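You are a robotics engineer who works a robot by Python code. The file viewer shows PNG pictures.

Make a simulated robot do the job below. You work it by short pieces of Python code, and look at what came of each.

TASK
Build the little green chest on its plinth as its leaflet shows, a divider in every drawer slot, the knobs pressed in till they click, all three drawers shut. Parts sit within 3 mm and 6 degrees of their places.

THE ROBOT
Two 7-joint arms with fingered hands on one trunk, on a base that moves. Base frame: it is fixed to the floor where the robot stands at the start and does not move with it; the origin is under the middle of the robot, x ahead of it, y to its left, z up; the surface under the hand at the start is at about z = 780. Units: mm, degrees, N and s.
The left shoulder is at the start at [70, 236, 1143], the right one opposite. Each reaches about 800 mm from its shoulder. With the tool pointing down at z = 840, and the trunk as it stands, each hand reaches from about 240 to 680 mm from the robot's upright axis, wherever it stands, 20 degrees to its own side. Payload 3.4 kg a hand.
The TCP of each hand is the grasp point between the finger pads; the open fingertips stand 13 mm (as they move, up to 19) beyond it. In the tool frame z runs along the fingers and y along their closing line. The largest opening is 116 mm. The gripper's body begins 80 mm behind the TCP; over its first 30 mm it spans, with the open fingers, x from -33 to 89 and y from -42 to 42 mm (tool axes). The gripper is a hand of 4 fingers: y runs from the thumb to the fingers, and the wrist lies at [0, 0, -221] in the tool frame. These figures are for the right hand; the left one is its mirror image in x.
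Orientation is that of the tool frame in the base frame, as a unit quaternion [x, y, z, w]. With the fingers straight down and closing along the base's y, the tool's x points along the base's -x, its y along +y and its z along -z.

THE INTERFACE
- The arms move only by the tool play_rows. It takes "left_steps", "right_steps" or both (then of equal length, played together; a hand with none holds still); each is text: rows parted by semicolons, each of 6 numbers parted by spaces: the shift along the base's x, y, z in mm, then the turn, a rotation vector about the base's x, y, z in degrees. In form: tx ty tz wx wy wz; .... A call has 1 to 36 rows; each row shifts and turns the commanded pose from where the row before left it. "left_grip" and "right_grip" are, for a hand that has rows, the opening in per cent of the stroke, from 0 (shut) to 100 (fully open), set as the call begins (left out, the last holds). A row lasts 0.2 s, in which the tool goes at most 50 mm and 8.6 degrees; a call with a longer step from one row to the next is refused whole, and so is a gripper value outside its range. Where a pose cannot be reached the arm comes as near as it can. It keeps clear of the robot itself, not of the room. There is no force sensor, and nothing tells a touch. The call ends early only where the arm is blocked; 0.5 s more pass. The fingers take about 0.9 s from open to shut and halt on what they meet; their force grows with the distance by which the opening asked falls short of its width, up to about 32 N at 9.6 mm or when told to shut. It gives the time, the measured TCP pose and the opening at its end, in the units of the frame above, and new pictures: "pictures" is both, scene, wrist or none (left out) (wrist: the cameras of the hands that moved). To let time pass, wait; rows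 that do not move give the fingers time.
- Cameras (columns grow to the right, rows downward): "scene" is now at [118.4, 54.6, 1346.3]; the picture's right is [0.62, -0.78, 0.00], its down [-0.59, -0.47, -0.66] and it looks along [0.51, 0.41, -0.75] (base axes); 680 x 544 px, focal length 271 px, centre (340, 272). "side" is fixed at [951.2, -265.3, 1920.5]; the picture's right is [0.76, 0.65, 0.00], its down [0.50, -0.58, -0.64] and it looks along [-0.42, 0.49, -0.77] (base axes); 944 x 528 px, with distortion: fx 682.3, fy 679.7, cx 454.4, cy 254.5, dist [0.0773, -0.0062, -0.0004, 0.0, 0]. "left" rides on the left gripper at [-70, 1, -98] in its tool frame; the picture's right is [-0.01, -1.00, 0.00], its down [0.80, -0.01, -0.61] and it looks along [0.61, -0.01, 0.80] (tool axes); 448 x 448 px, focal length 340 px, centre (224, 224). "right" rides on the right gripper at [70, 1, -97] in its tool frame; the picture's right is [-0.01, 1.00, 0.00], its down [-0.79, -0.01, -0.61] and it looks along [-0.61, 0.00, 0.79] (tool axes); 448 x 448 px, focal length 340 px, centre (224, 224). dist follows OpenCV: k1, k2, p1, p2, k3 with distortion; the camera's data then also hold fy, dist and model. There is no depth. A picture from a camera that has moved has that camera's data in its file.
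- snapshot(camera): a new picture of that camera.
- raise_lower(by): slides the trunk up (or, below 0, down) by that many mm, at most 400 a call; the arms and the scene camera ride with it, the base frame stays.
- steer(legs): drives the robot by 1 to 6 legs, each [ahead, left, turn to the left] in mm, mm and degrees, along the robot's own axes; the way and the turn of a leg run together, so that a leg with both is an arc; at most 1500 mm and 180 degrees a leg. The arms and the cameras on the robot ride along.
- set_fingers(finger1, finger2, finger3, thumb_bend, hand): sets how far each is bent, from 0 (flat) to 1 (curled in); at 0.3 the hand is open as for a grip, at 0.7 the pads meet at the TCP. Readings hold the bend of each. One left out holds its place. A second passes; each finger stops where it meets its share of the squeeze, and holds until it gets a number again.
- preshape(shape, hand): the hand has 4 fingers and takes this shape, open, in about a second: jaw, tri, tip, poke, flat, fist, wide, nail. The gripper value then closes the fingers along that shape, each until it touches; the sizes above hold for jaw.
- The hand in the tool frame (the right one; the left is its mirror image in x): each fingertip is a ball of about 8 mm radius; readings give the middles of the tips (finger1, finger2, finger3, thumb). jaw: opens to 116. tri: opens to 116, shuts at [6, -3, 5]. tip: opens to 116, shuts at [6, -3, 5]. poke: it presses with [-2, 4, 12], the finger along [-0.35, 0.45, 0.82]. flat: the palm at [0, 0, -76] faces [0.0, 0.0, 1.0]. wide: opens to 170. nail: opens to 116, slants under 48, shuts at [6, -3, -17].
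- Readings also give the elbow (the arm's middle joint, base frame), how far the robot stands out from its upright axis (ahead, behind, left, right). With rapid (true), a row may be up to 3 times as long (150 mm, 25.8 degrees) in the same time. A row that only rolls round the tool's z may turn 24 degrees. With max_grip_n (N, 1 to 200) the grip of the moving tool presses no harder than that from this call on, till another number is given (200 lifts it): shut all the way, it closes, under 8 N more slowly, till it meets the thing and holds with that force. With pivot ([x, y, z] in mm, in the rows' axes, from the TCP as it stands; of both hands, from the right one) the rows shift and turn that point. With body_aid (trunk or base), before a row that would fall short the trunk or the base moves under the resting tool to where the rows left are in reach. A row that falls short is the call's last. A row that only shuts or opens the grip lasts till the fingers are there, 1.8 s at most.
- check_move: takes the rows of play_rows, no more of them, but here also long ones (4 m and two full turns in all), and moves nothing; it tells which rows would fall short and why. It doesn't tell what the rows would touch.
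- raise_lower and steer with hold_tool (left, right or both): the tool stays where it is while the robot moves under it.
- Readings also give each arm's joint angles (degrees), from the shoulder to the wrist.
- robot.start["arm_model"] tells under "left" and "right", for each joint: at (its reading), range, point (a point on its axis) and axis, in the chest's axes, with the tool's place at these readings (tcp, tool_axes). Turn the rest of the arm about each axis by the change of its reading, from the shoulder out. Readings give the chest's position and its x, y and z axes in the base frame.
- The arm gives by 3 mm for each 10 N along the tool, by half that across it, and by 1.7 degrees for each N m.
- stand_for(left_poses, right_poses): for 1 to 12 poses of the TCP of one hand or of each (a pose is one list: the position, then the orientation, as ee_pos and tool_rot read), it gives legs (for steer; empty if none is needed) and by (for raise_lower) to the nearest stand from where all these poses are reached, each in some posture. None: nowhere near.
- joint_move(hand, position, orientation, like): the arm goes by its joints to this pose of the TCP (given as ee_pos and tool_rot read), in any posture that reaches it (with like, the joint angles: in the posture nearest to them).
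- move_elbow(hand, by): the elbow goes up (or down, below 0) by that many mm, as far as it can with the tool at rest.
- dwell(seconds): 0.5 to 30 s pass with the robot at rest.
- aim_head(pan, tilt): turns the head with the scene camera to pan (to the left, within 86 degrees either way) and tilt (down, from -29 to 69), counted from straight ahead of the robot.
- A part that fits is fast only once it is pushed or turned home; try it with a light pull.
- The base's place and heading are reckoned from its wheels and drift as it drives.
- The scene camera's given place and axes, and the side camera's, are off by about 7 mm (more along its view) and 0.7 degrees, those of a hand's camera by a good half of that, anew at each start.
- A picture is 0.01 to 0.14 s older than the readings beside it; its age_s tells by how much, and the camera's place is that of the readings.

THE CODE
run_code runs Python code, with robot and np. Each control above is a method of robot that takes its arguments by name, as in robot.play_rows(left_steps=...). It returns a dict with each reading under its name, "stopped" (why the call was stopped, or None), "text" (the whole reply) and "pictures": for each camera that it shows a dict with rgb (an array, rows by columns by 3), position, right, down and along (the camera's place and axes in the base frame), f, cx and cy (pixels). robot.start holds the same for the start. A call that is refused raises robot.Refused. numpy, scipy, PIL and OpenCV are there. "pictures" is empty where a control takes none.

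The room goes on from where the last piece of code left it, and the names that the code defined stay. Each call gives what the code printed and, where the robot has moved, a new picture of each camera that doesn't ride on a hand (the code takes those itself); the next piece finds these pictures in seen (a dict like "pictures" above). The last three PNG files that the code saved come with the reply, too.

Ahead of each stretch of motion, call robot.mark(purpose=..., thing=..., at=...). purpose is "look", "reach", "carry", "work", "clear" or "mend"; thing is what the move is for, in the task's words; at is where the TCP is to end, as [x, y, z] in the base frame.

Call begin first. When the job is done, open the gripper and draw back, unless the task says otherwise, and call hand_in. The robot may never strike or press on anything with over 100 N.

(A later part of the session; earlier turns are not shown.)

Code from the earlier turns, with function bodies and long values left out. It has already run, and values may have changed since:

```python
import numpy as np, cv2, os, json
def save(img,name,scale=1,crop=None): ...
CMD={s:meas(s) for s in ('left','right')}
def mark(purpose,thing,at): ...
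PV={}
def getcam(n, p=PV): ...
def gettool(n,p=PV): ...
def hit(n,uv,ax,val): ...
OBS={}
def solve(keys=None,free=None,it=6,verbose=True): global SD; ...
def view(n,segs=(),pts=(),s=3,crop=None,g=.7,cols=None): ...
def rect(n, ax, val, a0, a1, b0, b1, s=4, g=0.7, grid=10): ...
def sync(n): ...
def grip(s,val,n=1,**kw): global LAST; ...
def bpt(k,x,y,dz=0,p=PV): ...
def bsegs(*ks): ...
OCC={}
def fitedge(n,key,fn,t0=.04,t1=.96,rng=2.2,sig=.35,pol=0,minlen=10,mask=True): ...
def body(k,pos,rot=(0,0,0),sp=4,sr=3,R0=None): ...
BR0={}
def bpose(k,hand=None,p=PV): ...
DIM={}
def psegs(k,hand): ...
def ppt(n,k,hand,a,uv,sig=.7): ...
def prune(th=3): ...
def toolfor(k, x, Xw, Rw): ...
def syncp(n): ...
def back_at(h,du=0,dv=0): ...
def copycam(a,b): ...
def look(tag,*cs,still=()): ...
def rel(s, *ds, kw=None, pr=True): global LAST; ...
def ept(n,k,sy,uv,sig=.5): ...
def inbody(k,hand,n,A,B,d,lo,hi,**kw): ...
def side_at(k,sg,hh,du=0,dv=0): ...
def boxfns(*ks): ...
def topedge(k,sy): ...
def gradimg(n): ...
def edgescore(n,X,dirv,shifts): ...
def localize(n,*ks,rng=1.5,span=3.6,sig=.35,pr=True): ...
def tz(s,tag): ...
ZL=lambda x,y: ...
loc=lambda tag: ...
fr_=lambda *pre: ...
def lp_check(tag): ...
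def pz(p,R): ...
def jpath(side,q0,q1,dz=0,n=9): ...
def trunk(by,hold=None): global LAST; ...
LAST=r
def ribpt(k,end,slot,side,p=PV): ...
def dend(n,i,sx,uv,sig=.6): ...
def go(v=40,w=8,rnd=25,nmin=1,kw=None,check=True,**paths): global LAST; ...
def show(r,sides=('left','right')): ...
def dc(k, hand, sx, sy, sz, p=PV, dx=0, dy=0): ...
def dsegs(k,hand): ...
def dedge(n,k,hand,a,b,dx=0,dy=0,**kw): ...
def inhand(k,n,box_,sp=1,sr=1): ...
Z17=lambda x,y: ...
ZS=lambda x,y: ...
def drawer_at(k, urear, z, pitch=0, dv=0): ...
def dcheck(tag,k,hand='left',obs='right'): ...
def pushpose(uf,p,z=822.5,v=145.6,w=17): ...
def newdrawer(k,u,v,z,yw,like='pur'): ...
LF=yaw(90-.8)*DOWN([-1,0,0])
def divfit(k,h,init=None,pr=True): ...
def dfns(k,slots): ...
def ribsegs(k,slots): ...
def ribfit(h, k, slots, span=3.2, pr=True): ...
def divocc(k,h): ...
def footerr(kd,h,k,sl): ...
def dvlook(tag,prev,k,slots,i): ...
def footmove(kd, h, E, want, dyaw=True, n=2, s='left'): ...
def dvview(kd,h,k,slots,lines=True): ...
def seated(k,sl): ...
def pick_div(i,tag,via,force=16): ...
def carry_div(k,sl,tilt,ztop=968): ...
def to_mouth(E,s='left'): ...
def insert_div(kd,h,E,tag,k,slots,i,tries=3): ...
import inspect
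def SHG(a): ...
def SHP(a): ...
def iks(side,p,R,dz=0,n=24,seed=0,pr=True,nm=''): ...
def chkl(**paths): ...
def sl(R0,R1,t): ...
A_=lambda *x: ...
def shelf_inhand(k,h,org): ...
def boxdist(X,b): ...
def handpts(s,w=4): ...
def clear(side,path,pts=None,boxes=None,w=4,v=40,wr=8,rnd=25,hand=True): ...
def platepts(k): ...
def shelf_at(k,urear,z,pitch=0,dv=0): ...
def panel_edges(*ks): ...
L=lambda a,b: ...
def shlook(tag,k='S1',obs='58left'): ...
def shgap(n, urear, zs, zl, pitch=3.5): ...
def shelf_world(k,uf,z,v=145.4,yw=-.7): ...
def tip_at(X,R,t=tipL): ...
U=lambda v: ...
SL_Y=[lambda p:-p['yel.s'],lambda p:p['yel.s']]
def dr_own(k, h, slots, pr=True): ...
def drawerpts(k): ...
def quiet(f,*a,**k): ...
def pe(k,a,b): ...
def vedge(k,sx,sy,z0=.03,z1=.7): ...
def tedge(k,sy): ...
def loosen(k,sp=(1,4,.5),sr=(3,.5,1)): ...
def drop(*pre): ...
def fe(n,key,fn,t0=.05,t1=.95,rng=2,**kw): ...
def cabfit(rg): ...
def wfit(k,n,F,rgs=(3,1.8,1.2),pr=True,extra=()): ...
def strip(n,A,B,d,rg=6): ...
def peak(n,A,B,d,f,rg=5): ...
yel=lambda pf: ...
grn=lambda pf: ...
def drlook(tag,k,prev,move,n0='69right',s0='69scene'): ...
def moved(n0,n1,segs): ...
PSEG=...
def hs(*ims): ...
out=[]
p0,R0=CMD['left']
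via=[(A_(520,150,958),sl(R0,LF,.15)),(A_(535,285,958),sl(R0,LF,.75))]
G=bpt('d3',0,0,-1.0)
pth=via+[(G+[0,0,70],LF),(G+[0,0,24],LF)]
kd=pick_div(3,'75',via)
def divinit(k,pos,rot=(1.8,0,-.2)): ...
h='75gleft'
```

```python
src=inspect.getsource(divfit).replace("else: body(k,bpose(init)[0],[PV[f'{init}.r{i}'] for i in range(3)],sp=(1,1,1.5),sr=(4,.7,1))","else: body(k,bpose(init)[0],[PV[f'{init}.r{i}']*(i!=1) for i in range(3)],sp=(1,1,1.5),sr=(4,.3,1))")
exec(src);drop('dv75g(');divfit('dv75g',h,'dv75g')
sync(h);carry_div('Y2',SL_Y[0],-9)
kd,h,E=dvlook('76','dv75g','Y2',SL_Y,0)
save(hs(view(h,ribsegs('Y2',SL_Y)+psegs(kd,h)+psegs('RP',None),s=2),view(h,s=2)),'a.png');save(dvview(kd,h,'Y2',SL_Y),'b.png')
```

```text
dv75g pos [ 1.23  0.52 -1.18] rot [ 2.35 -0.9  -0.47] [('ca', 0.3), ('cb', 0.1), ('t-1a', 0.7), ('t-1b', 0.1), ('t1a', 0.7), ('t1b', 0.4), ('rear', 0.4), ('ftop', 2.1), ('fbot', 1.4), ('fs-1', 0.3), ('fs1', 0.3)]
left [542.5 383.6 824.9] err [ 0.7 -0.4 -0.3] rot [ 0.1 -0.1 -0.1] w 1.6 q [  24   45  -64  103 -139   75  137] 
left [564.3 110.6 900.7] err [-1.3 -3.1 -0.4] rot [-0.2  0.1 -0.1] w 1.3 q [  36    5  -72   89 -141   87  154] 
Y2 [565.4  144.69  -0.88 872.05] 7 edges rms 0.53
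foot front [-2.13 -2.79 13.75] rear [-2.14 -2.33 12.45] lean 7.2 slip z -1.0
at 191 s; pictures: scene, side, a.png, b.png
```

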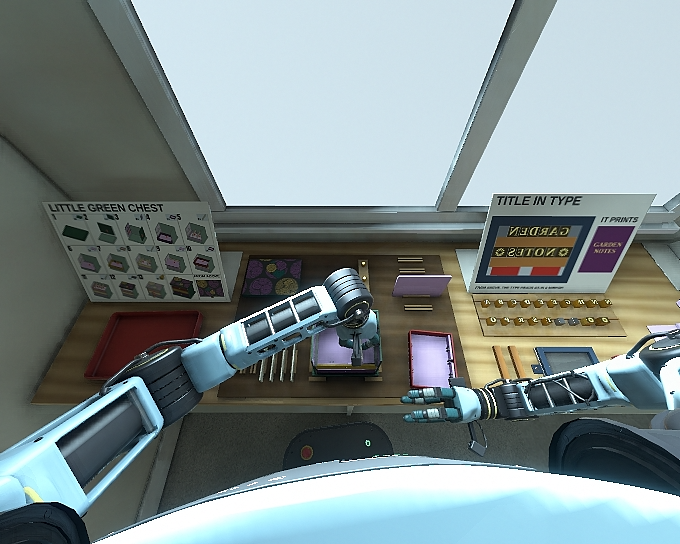

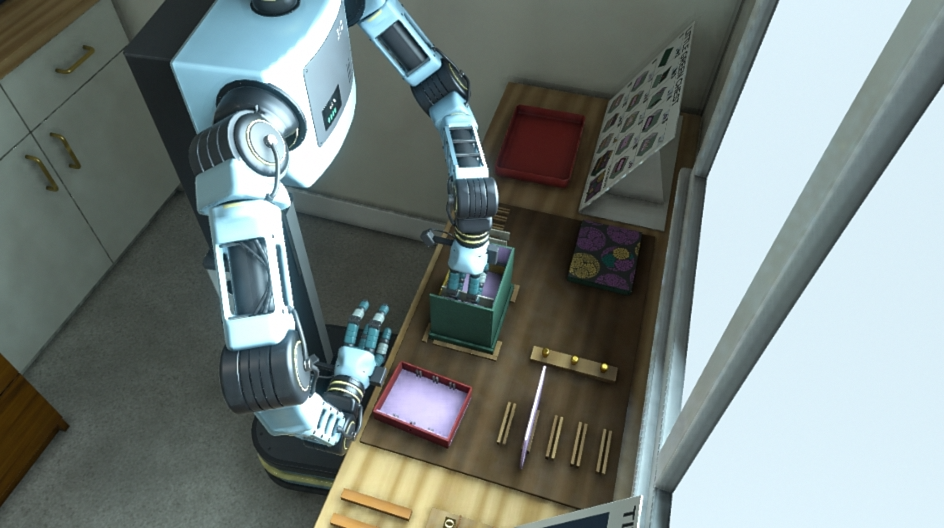

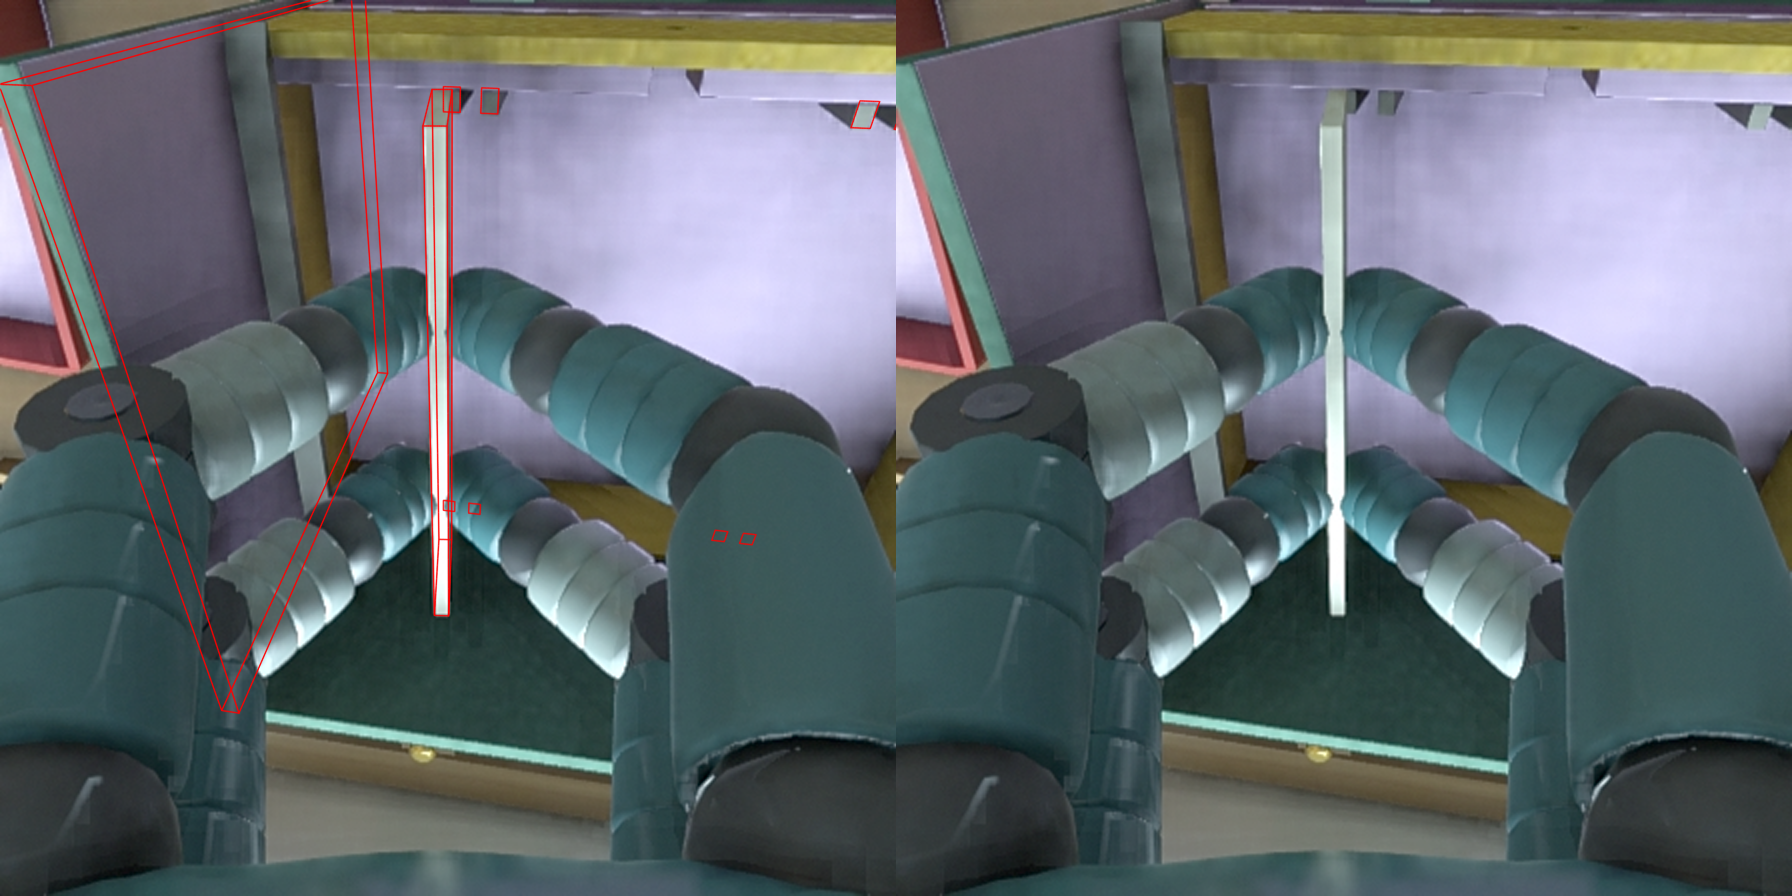

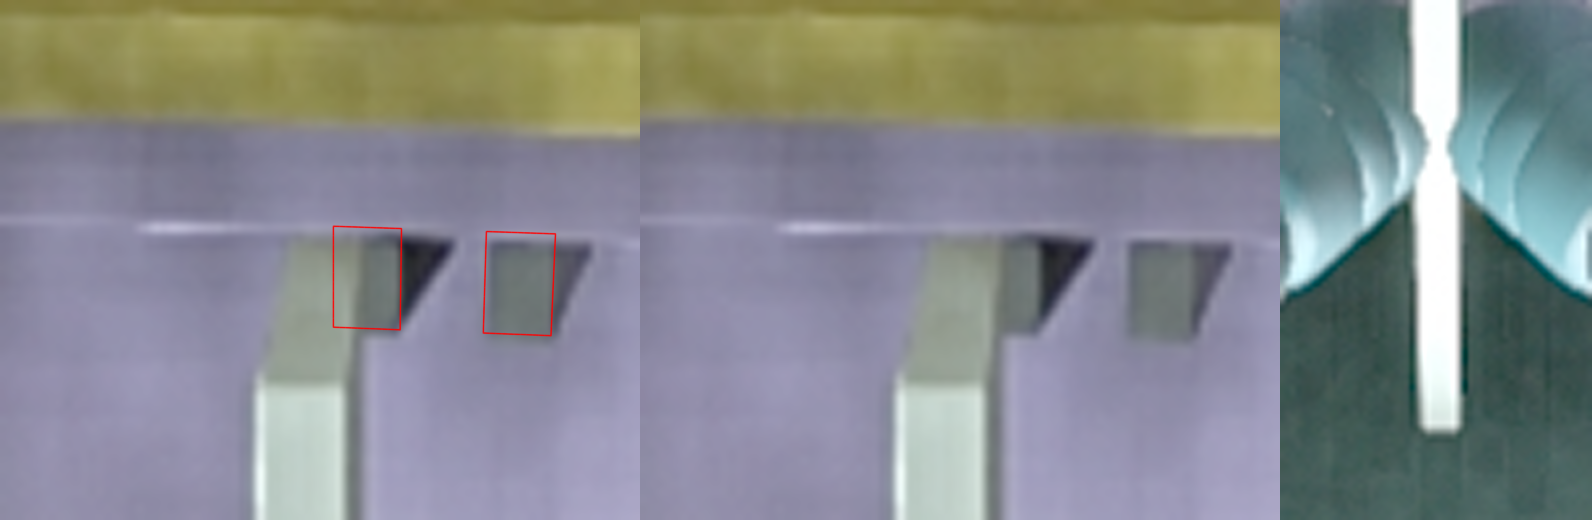

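```python
print(hit(h,(10,31),'z',925.5),hit(h,(58,181),'z',925.5))
look('76','right',still={'right':'69right'});moved('69right','76right',PSEG)
def knuckle(h,vwall,side,shift=(0,0,0),w=0,ztop=925.5,p=None,R=None):
    # room between the fingers' outline and a side's inner face / top edge
    if p is None: p,R=gettool(h)
    C=np.array([[0,sy*(y+k*w),z,r] for sy in(-1,1) for (y0,z0,k0),(y1,z1,k1) in (((8.6,4,.5),(37,-35.5,.3)),((37,-35.5,.3),(27,-72,.1))) for t in np.linspace(0,1,12) for y,z,k,r in [(y0+(y1-y0)*t,z0+(z1-z0)*t,k0+(k1-k0)*t,8.8)]])
    X=p+np.asarray(shift)+C[:,:3]@R.T;dv=(vwall-X[:,1])*side;dz=X[:,2]-ztop
    d=np.where(dz>0,np.hypot(np.maximum(dv,0),dz),dv)-C[:,3];return round(float(d.min()),1)
e=E.mean(0);vw=hit(h,(58,181),'z',925.5)[1]
for dep in (0,4,7): print(dep,knuckle(h,vw,-1,(0,-e[1]-dep*.12,-e[2]-dep)),knuckle(h,vw,-1,(0,-e[1]-dep*.12,-e[2]-dep),w=6))
save(view('76right',s=2),'a.png')
```

```text
[506.28  73.06 925.5 ] [541.29  71.99 925.5 ]
RP top [np.float64(-0.04), np.float64(-0.03)]; RP front [np.float64(-0.32), np.float64(-3.77)]; RP rear [np.float64(4.6), np.float64(4.62)]; LP front [np.float64(0.79), np.float64(0.82)]; 
0 2.4 0.8
4 1.5 -0.3
7 1.2 -0.6
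at 191 s; pictures: a.png
```

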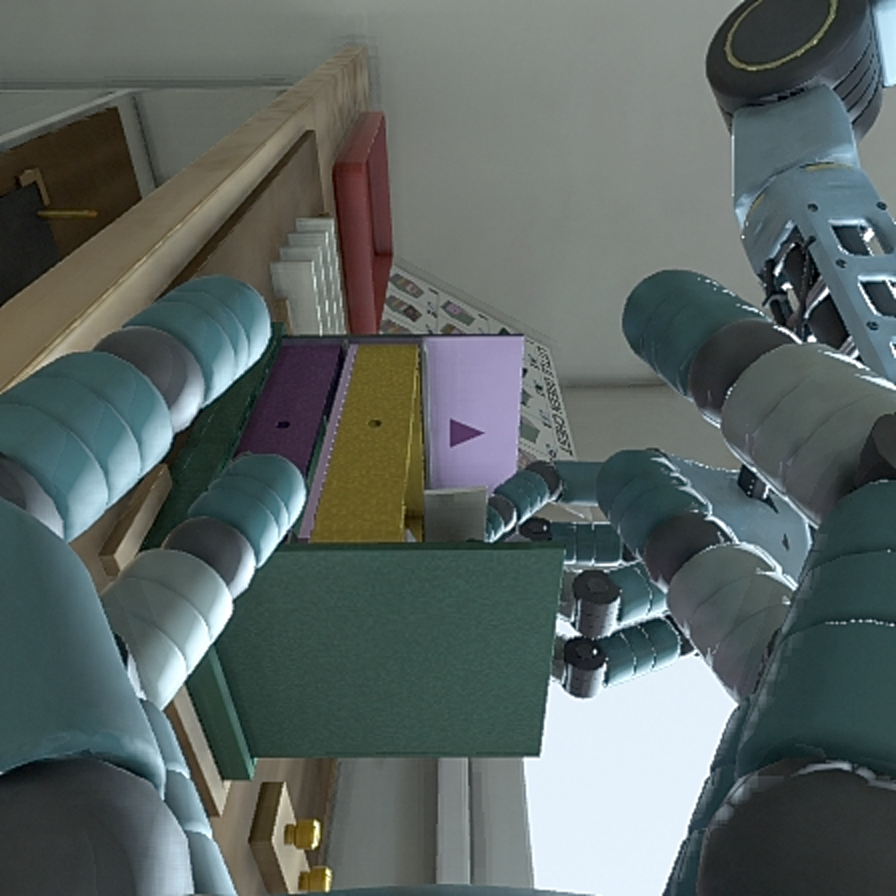

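```python
to_mouth(E+[0,.5,0])
kd,h,E=dvlook('77',kd,'Y2',SL_Y,0)
save(dvview(kd,h,'Y2',SL_Y),'b.png')
```

```text
left [568.3 113.7 891.7] err [0.6 0.5 0.7] rot [-0.  -0.1  0.2] w 1.2 q [  35    6  -72   88 -141   86  153] 
Y2 [566.07 144.9   -0.62 871.59] 7 edges rms 0.68
foot front [-0.06  0.51  4.91] rear [-0.07  0.43  3.45] lean 7.4 slip z -1.3
at 192 s; pictures: scene, side, b.png
```

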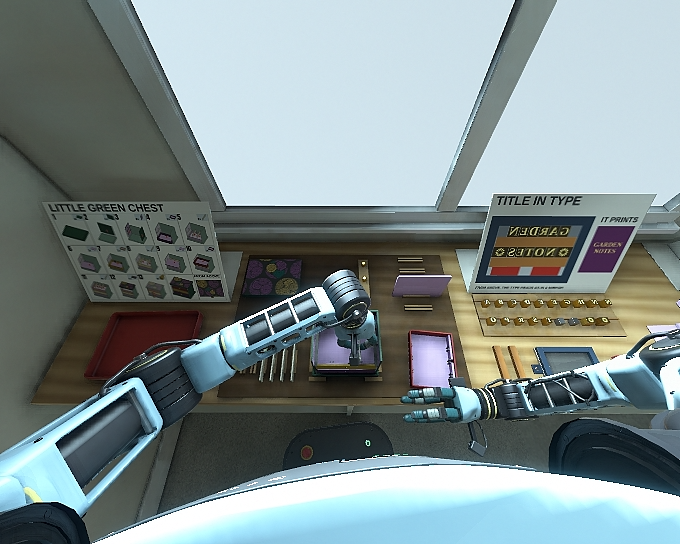

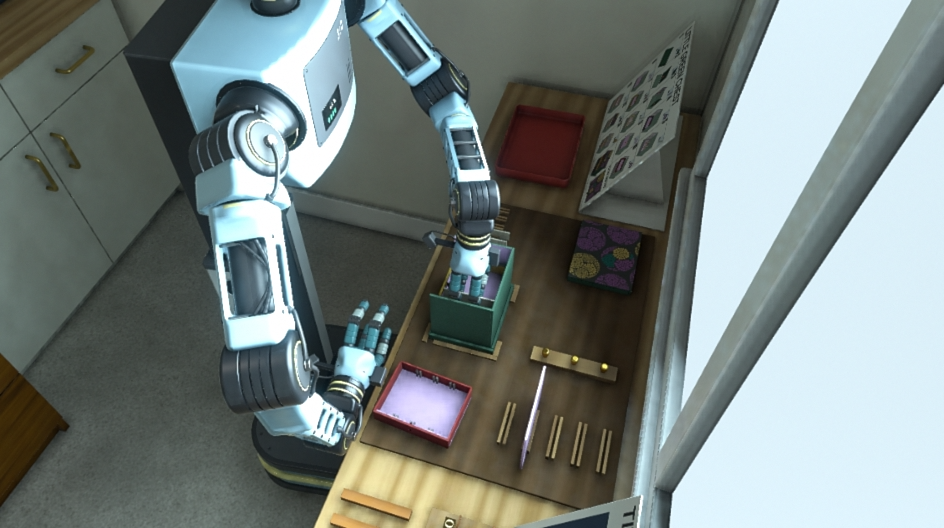

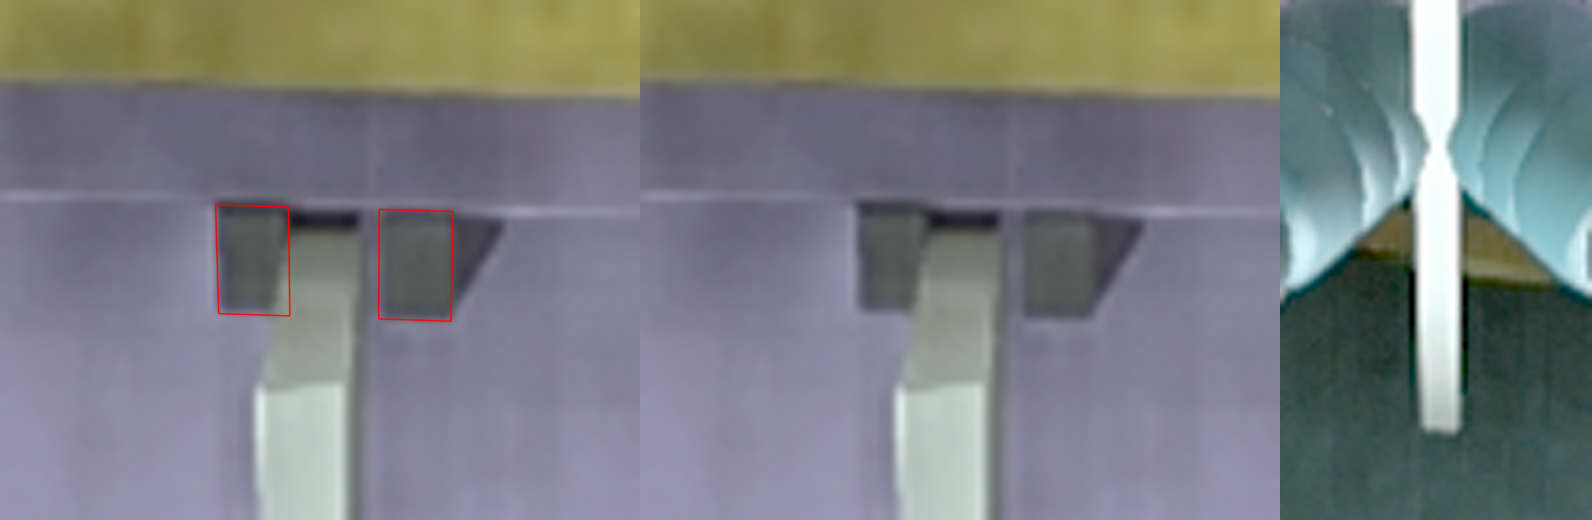

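```python
mark('work','divider',CMD['left'][0]+[.3,-.8,-9])
rel('left',(.3,-.4,-1.2),(0,0,-2),(0,-.05,-2),(0,-.15,-2))
kd,h,E=dvlook('78',kd,'Y2',SL_Y,0)
save(dvview(kd,h,'Y2',SL_Y),'b.png');print(bpose(kd)[0],[round(PV[f'{kd}.r{i}'],2) for i in range(3)])
```

```text
left [569.1 113.7 883.6] err [ 0.7  0.1 -0.1] rot [-0.2 -0.1 -0. ] w 1.2 q [  35    6  -72   87 -141   84  153] 
Y2 [566.62 145.31  -0.64 871.64] 6 edges rms 0.75
foot front [ 0.79 -0.08 -2.65] rear [ 0.79 -0.53 -3.71] lean 8.0 slip z -1.1
[ 1.39  0.3  -1.11] [np.float64(1.19), np.float64(-0.53), np.float64(-0.13)]
at 194 s; pictures: scene, side, b.png
```

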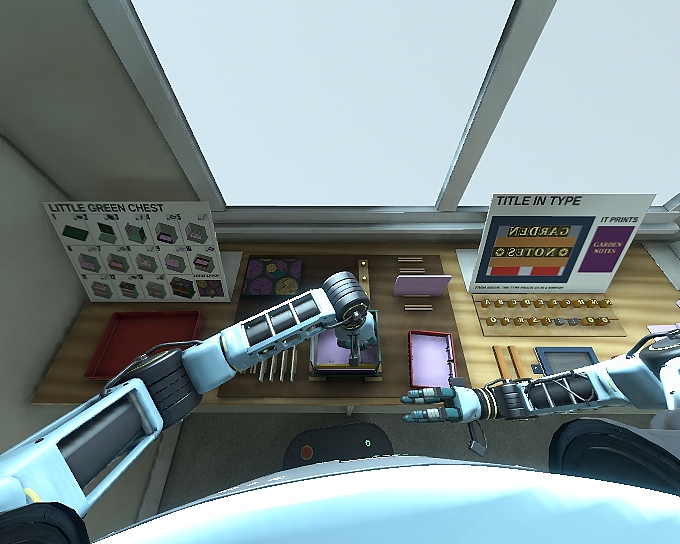

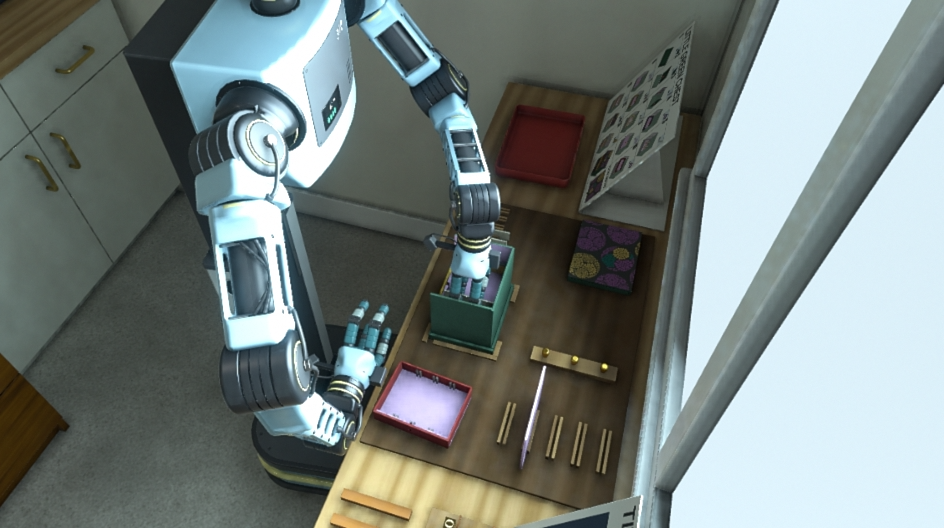

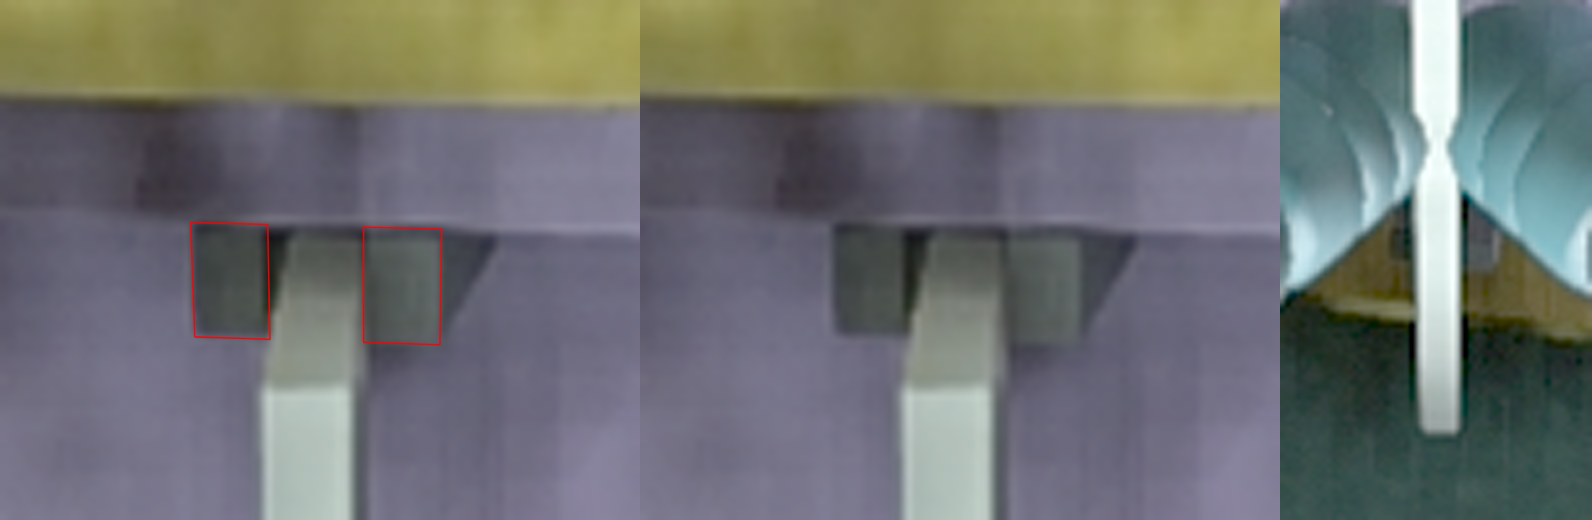

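```python
rel('left',(-.1,-.5,-1),(-.1,-.4,-1.2))
mark('clear','divider',CMD['left'][0])
rel('left',(0,0,0,-.6,0,0),(0,0,0,-.6,0,0),(0,0,0),kw=dict(left_grip=8))
def seatlook(tag,k,slots,done):
    look(tag,'left');h=tag+'left';OCC[h]=[];ribfit(h,k,slots);sync(h);S=sum([seated(k,slots[i]) for i in done],[])
    save(hs(view(h,S,s=2),view(h,S,s=8,crop=(190,15,250,125),g=.6),view(h,S,s=8,crop=(195,225,245,335),g=.45)),'a.png');return h
h=seatlook('79','Y2',SL_Y,[0])
```

```text
left [569.3 112.8 883.3] err [ 0.3 -0.5  1.8] rot [ 0.  -0.1  0.1] w 1.2 q [  35    5  -72   86 -141   84  152] 
left [569.8 114.  882. ] err [0.8 0.7 0.5] rot [ 0.4  0.1 -0.1] w 7.0 q [  34    6  -72   87 -141   83  152] 
Y2 [567.28 145.24  -0.59 872.17] 7 edges rms 1.31
at 195 s; pictures: scene, side, a.png
```

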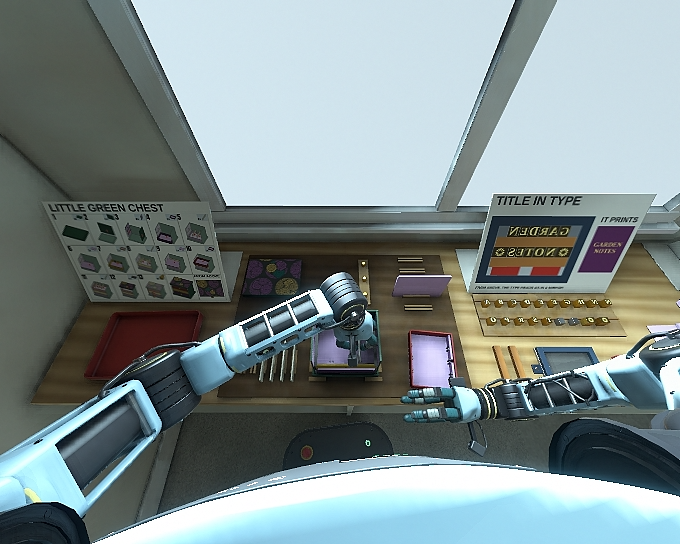

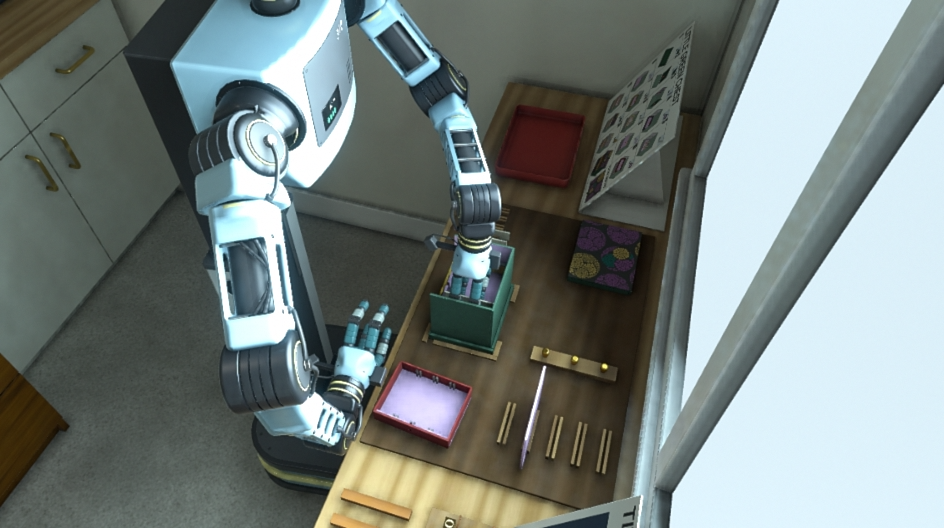

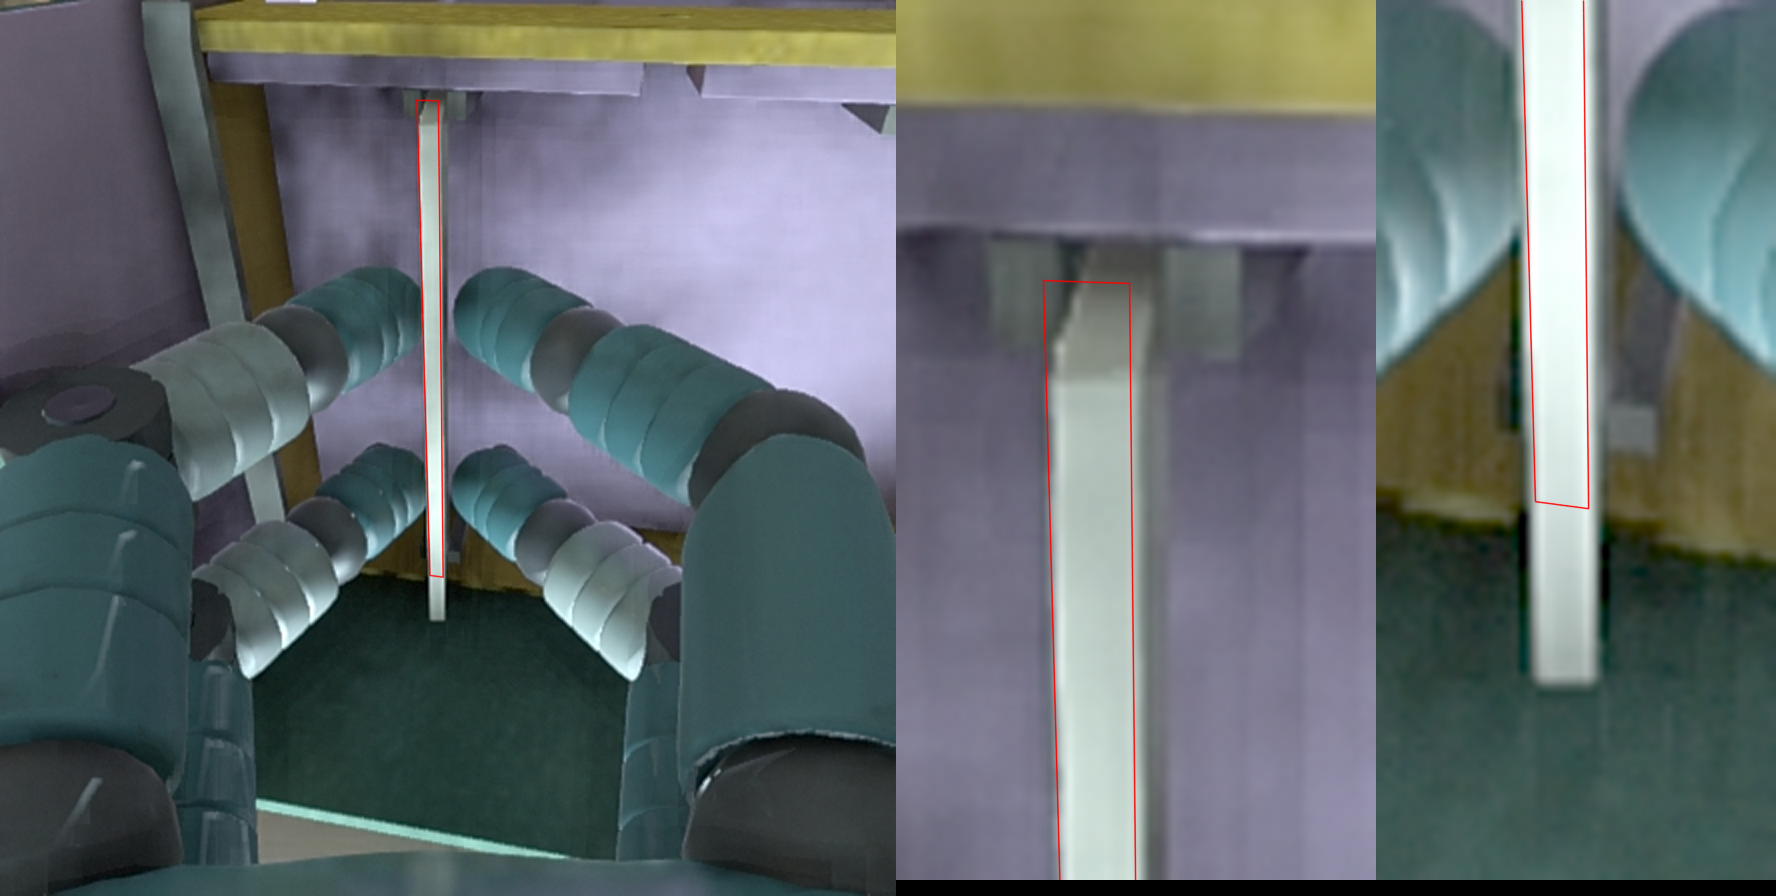

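```python
print(knuckle(h,71.8,-1,w=5))
rel('left',(0,-.7,0,-1,0,0),(0,-.6,0,-1,0,0),(0,0,0))
h=seatlook('80','Y2',SL_Y,[0]);print(gettool(h)[0],knuckle(h,71.8,-1,w=5))
```

```text
2.1
left [568.1 111.9 881.2] err [-2.1 -1.2  0.1] rot [-0.1  0.1 -0.6] w 8.7 q [  34    7  -72   88 -140   82  151] 
Y2 [565.82 144.27  -0.46 872.24] 7 edges rms 1.24
[567.91 112.18 881.04] 1.6
at 196 s; pictures: scene, side, a.png
```

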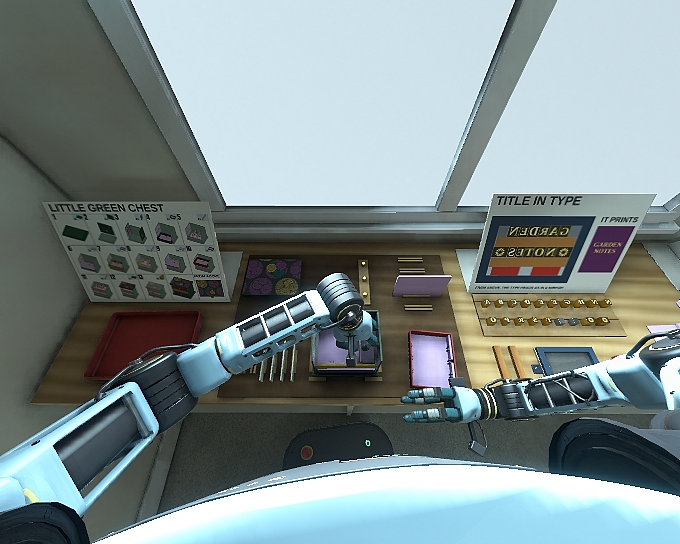

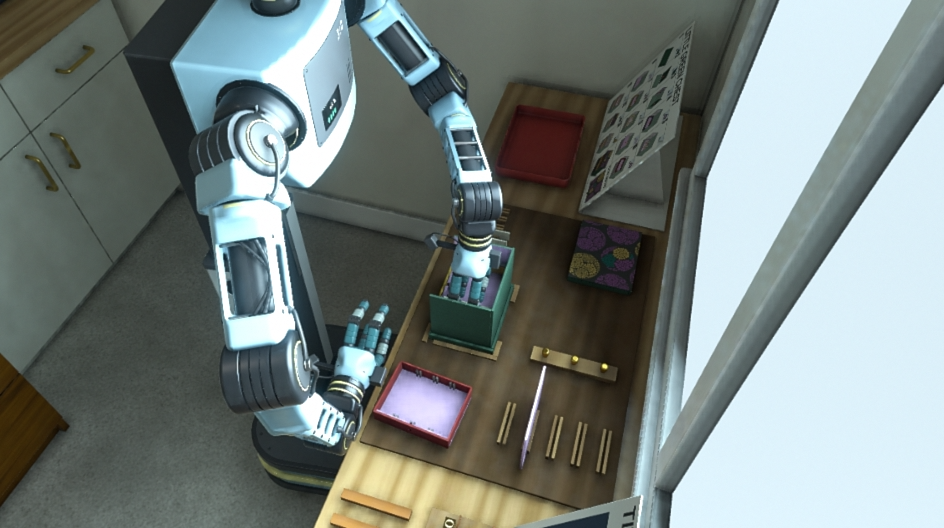

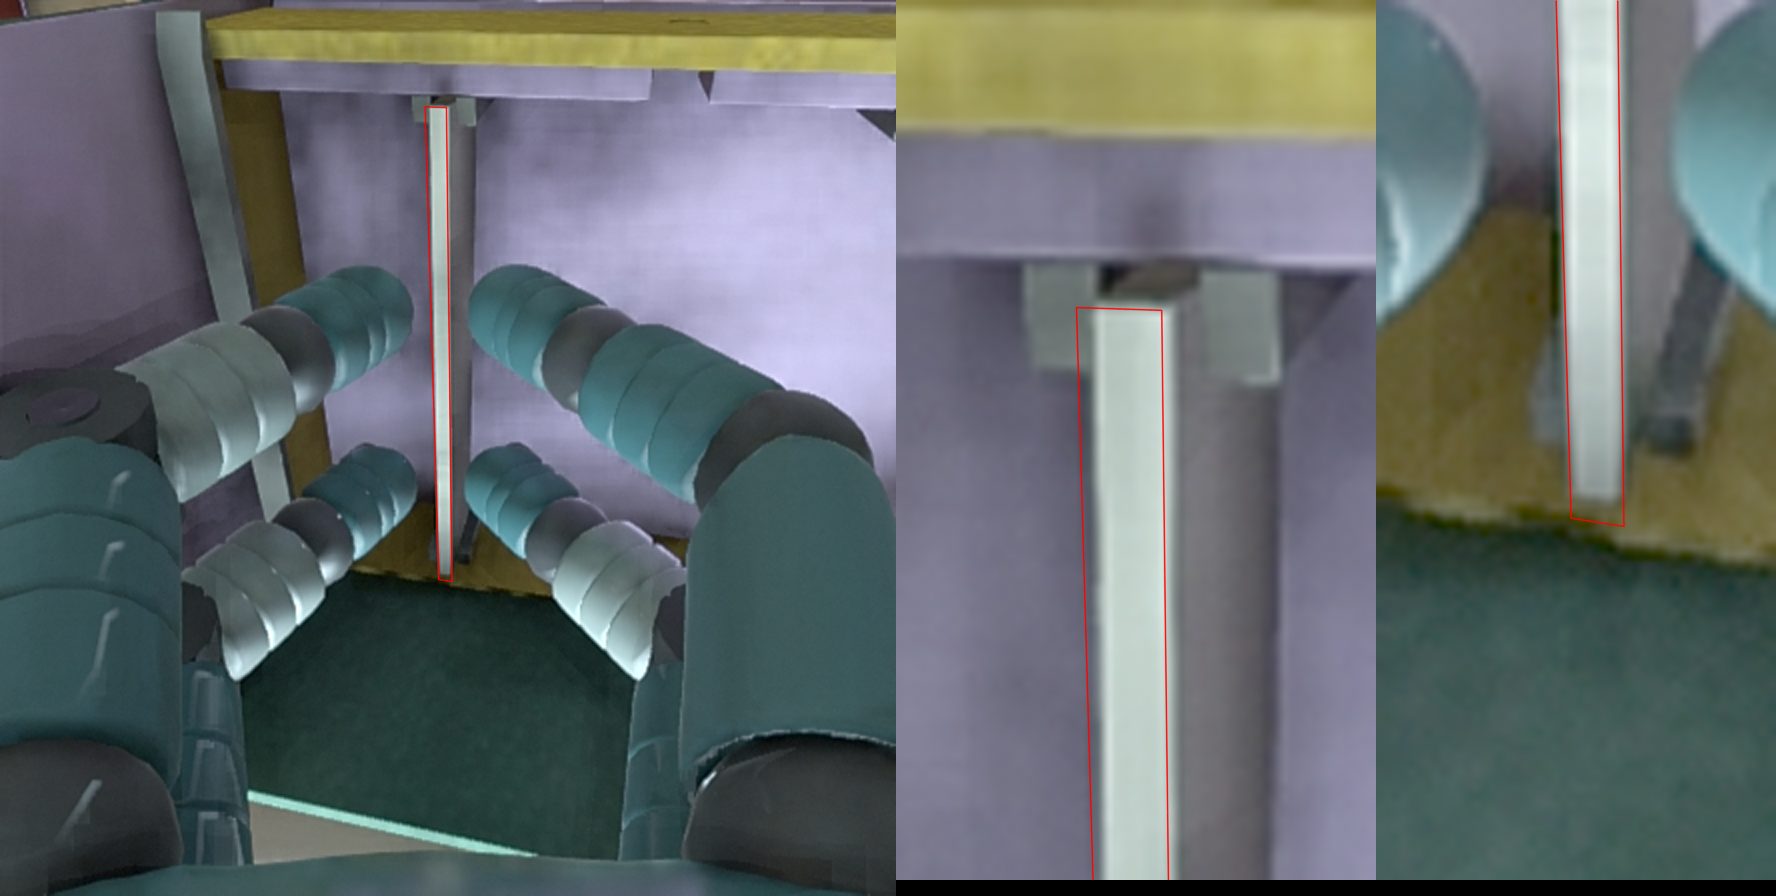

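```python
def pick_div(i,tag,via,force=16):
    G=bpt(f'd{i}',0,0,-1.0);mark('reach','divider',G)
    go(left=via+[(G+[0,0,70],LF),(G+[0,0,24],LF)],v=42,rnd=30,kw=dict(left_grip=6) if LAST['left_width']>11.5 else None)
    look(tag,'left');h=tag+'left';OCC[h]=[]
    ks=[f'd{j}:lr' for j in range(i,min(i+4,8))]
    ends={f'd{j}e{sx}':(lambda p,j=j,sx=sx:(bpt(f'd{j}',sx*p[f'd{j}.a'],-1.5,0,p),bpt(f'd{j}',sx*p[f'd{j}.a'],1.5,0,p))) for j in (i,) for sx in (-1,1)}
    localize(h,*ks,'lid:f',ends,pr=False)
    for key,fn in ends.items(): fitedge(h,key,fn,rng=3,t0=.2,t1=.8,minlen=2,mask=False)
    solve(loc(h),fr_('i_'+h),verbose=False)
    # the top strip itself (a divider may lean in the rack)
    A,Bq=bpt(f'd{i}',-45,0),bpt(f'd{i}',-25,0);offs,pf=strip(h,A,Bq,[0,1,0],6);g=pf.sum(1);f=lambda o:np.interp(o,offs,g);oo=np.arange(-3,3.01,.1)
    lean=oo[np.argmax([f(o-1.1)+f(o)+f(o+1.1)-f(o-2.3)-f(o+2.3) for o in oo])]
    sync(h);d=G+[0,lean*.5,0]-CMD['left'][0];print('to go',d,'lean',round(lean,1),len(loc(h)),np.array([PV[f'i_{h}_{j}'] for j in range(3)]))
    assert np.abs(d[:2]).max()<6 and len(loc(h))>=3
    rel('left',(d[0]*.7,d[1]*.7,-8),(d[0]*.3,d[1]*.3,-8),(0,0,(d[2]+16)*.65),(0,0,(d[2]+16)*.35))
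    grip('left',0,max_grip_n=force);look(tag+'g','left');hg=tag+'gleft';kd='dv'+tag+'g';best=None
    for x0 in(-2,0,2):
        drop(kd+'(');divinit('dv0',[x0,.45,-.8]);divfit(kd,hg,'dv0',pr=False);K=[q for q in OBS if q[0]==hg and q[1].startswith(kd+'(')]
        c=sum(float(np.minimum(OBS[q](PV)**2,9).sum()) for q in K)+4*(11-len(K))+(PV[kd+'.p2']+.8)**2
        if best is None or c<best[0]: best=(c,x0)
    drop(kd+'(');divinit('dv0',[best[1],.45,-.8]);divfit(kd,hg,'dv0');sync(hg)
    return kd
p0,R0=CMD['left'];mark('clear','divider',p0+[0,8,40])
via=[(p0+[0,7,36],R0),(A_(562,150,958),sl(R0,LF,.6)),(A_(550,280,958),LF)]
WALLS={'LP':(507,624,218,223,790,926),'RP':(507,624,68,72,790,926),'BK':(623,628,68,222,790,926)}
clear('left',via+[(bpt('d4',0,0,69),LF)],boxes=WALLS,w=6,rnd=30,v=42)
```

```text
10 rows {'LP': [(19, 4.7)], 'RP': [(0, 0.0)], 'BK': [(24, 0.0)]}
at 196 s; pictures: none, as the robot has not moved
```

```python
kd=pick_div(4,'81',via)
save(hs(view('81left',bsegs('d4','d5'),s=2),view('81gleft',psegs(kd,'81gleft'),s=2)),'a.png')
```

```text
left [542.9 358.5 834. ] err [-0.1  0.1 -0. ] rot [-0.  -0.2 -0. ] w 8.6 q [  26   42  -67  104 -139   78  140] 
to go [ -0.64  -0.31 -23.81] lean 0.0 11 [ 0.3  -0.25  0.22]
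left [543.2 358.1 812.1] err [ 0.2 -0.2  2.1] rot [ 0.2  0.  -0.1] w 8.6 q [  26   41  -69  100 -140   74  140] 
left [543.1 358.5 811.9] err [0.1 0.1 1.9] rot [ 0.2  0.  -0.1] w 0.3 q [  26   41  -69  100 -140   74  140] 
[[-19.1, 7.4, 4.0], [18.7, 6.9, 3.2], [18.9, -6.1, 3.6], [-19.6, -5.6, 4.3]]
dv81g pos [-0.32  1.45 -0.92] rot [ 4.21 -0.55 -0.05] [('ca', 0.1), ('cb', 0.1), ('t-1a', 0.7), ('t-1b', 0.4), ('t1a', 0.7), ('t1b', 0.1), ('rear', 0.1), ('ftop', 2.7), ('fbot', 1.1), ('fs-1', 0.6), ('fs1', 0.9)]
at 201 s; pictures: scene, side, a.png
```

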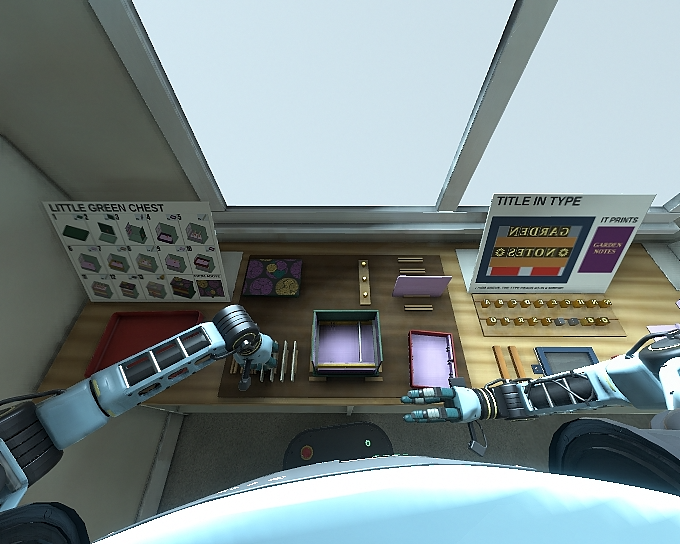

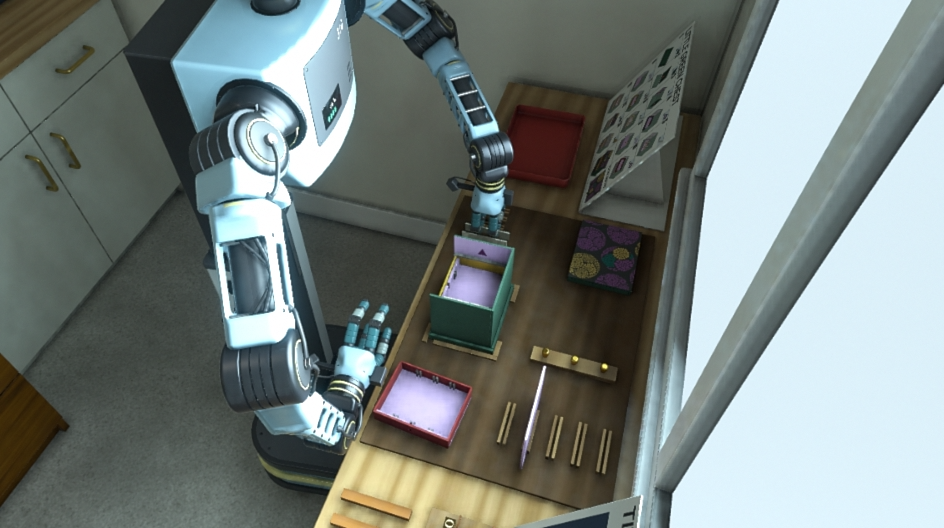

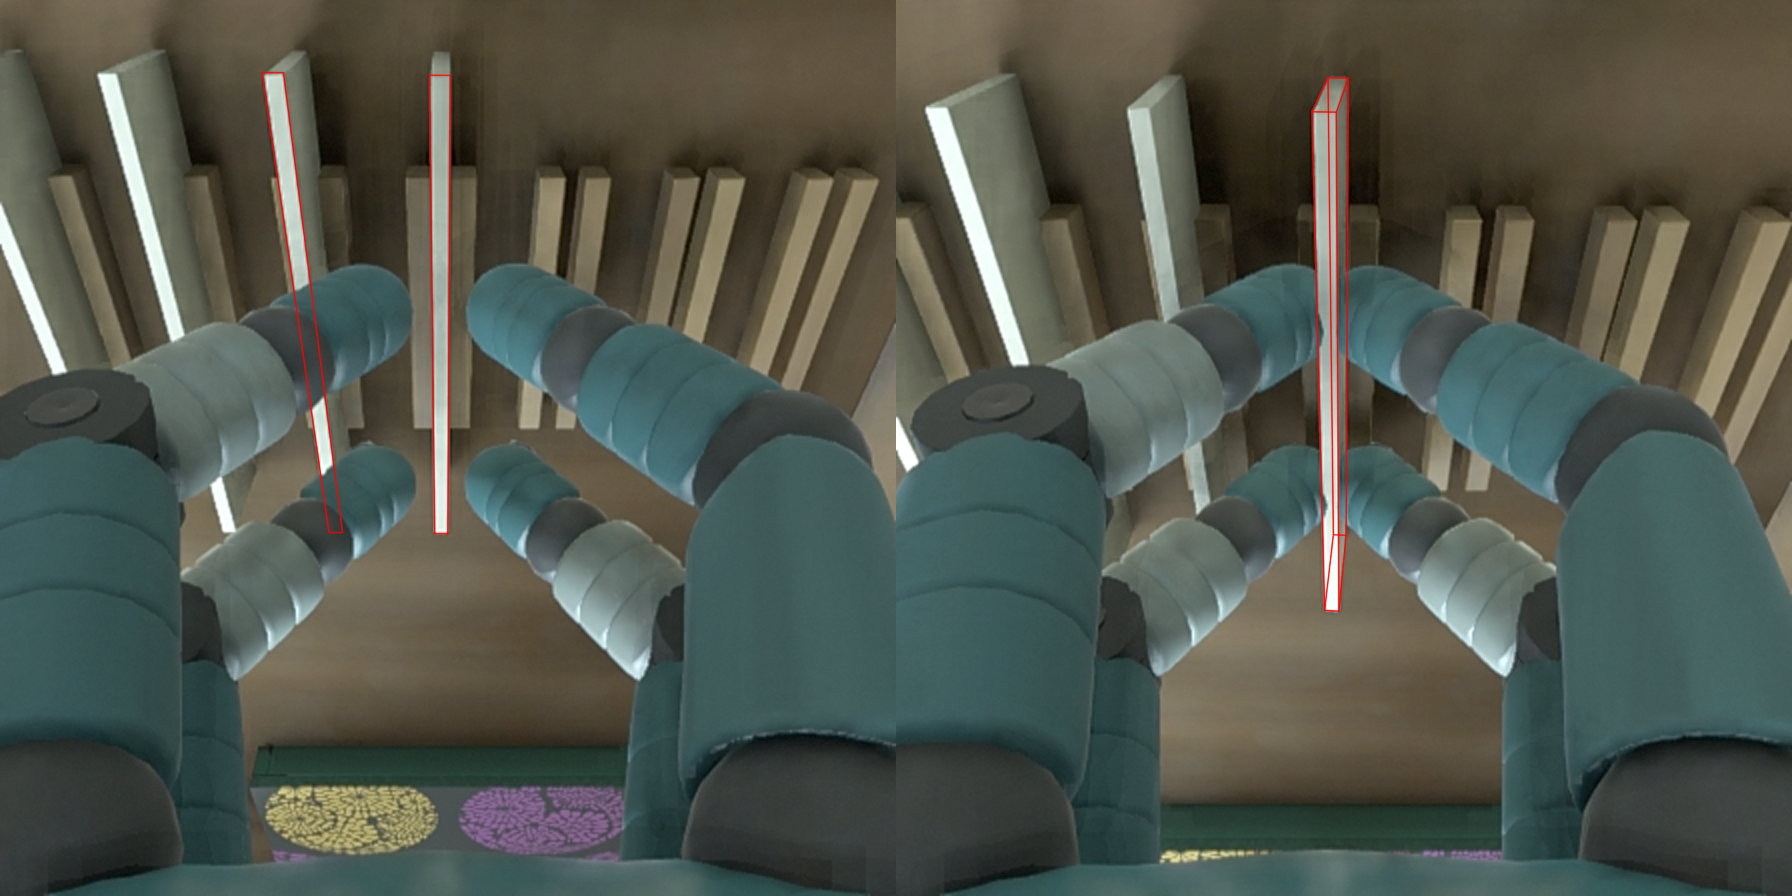

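```python
carry_div('Y2',SL_Y[1],6)
kd,h,E=dvlook('82',kd,'Y2',SL_Y,1);print(bpose(kd)[0],[round(PV[f'{kd}.r{i}'],2) for i in range(3)])
save(hs(view(h,ribsegs('Y2',SL_Y)+psegs(kd,h)+psegs('LP',None),s=2),view(h,s=2)),'a.png');save(dvview(kd,h,'Y2',SL_Y),'b.png')
```

```text
left [542.1 356.9 827.2] err [-1.1 -1.7  2.1] rot [ 0.1  0.  -0. ] w 0.3 q [  26   42  -68  103 -140   76  140] 
left [563.9 175.7 900.8] err [-3.2 -0.3 -0.2] rot [ 0.2  0.1 -0.2] w 0.3 q [  39    8  -76   91 -143   99  157] 
Y2 [565.63 144.48  -0.93 871.98] 5 edges rms 0.52
foot front [-5.66 -1.39 14.57] rear [-5.67 -0.7  13.38] lean -8.2 slip z -1.1
[-0.26  1.27 -1.13] [np.float64(2.15), np.float64(-0.6), np.float64(-0.24)]
at 205 s; pictures: scene, side, a.png, b.png
```

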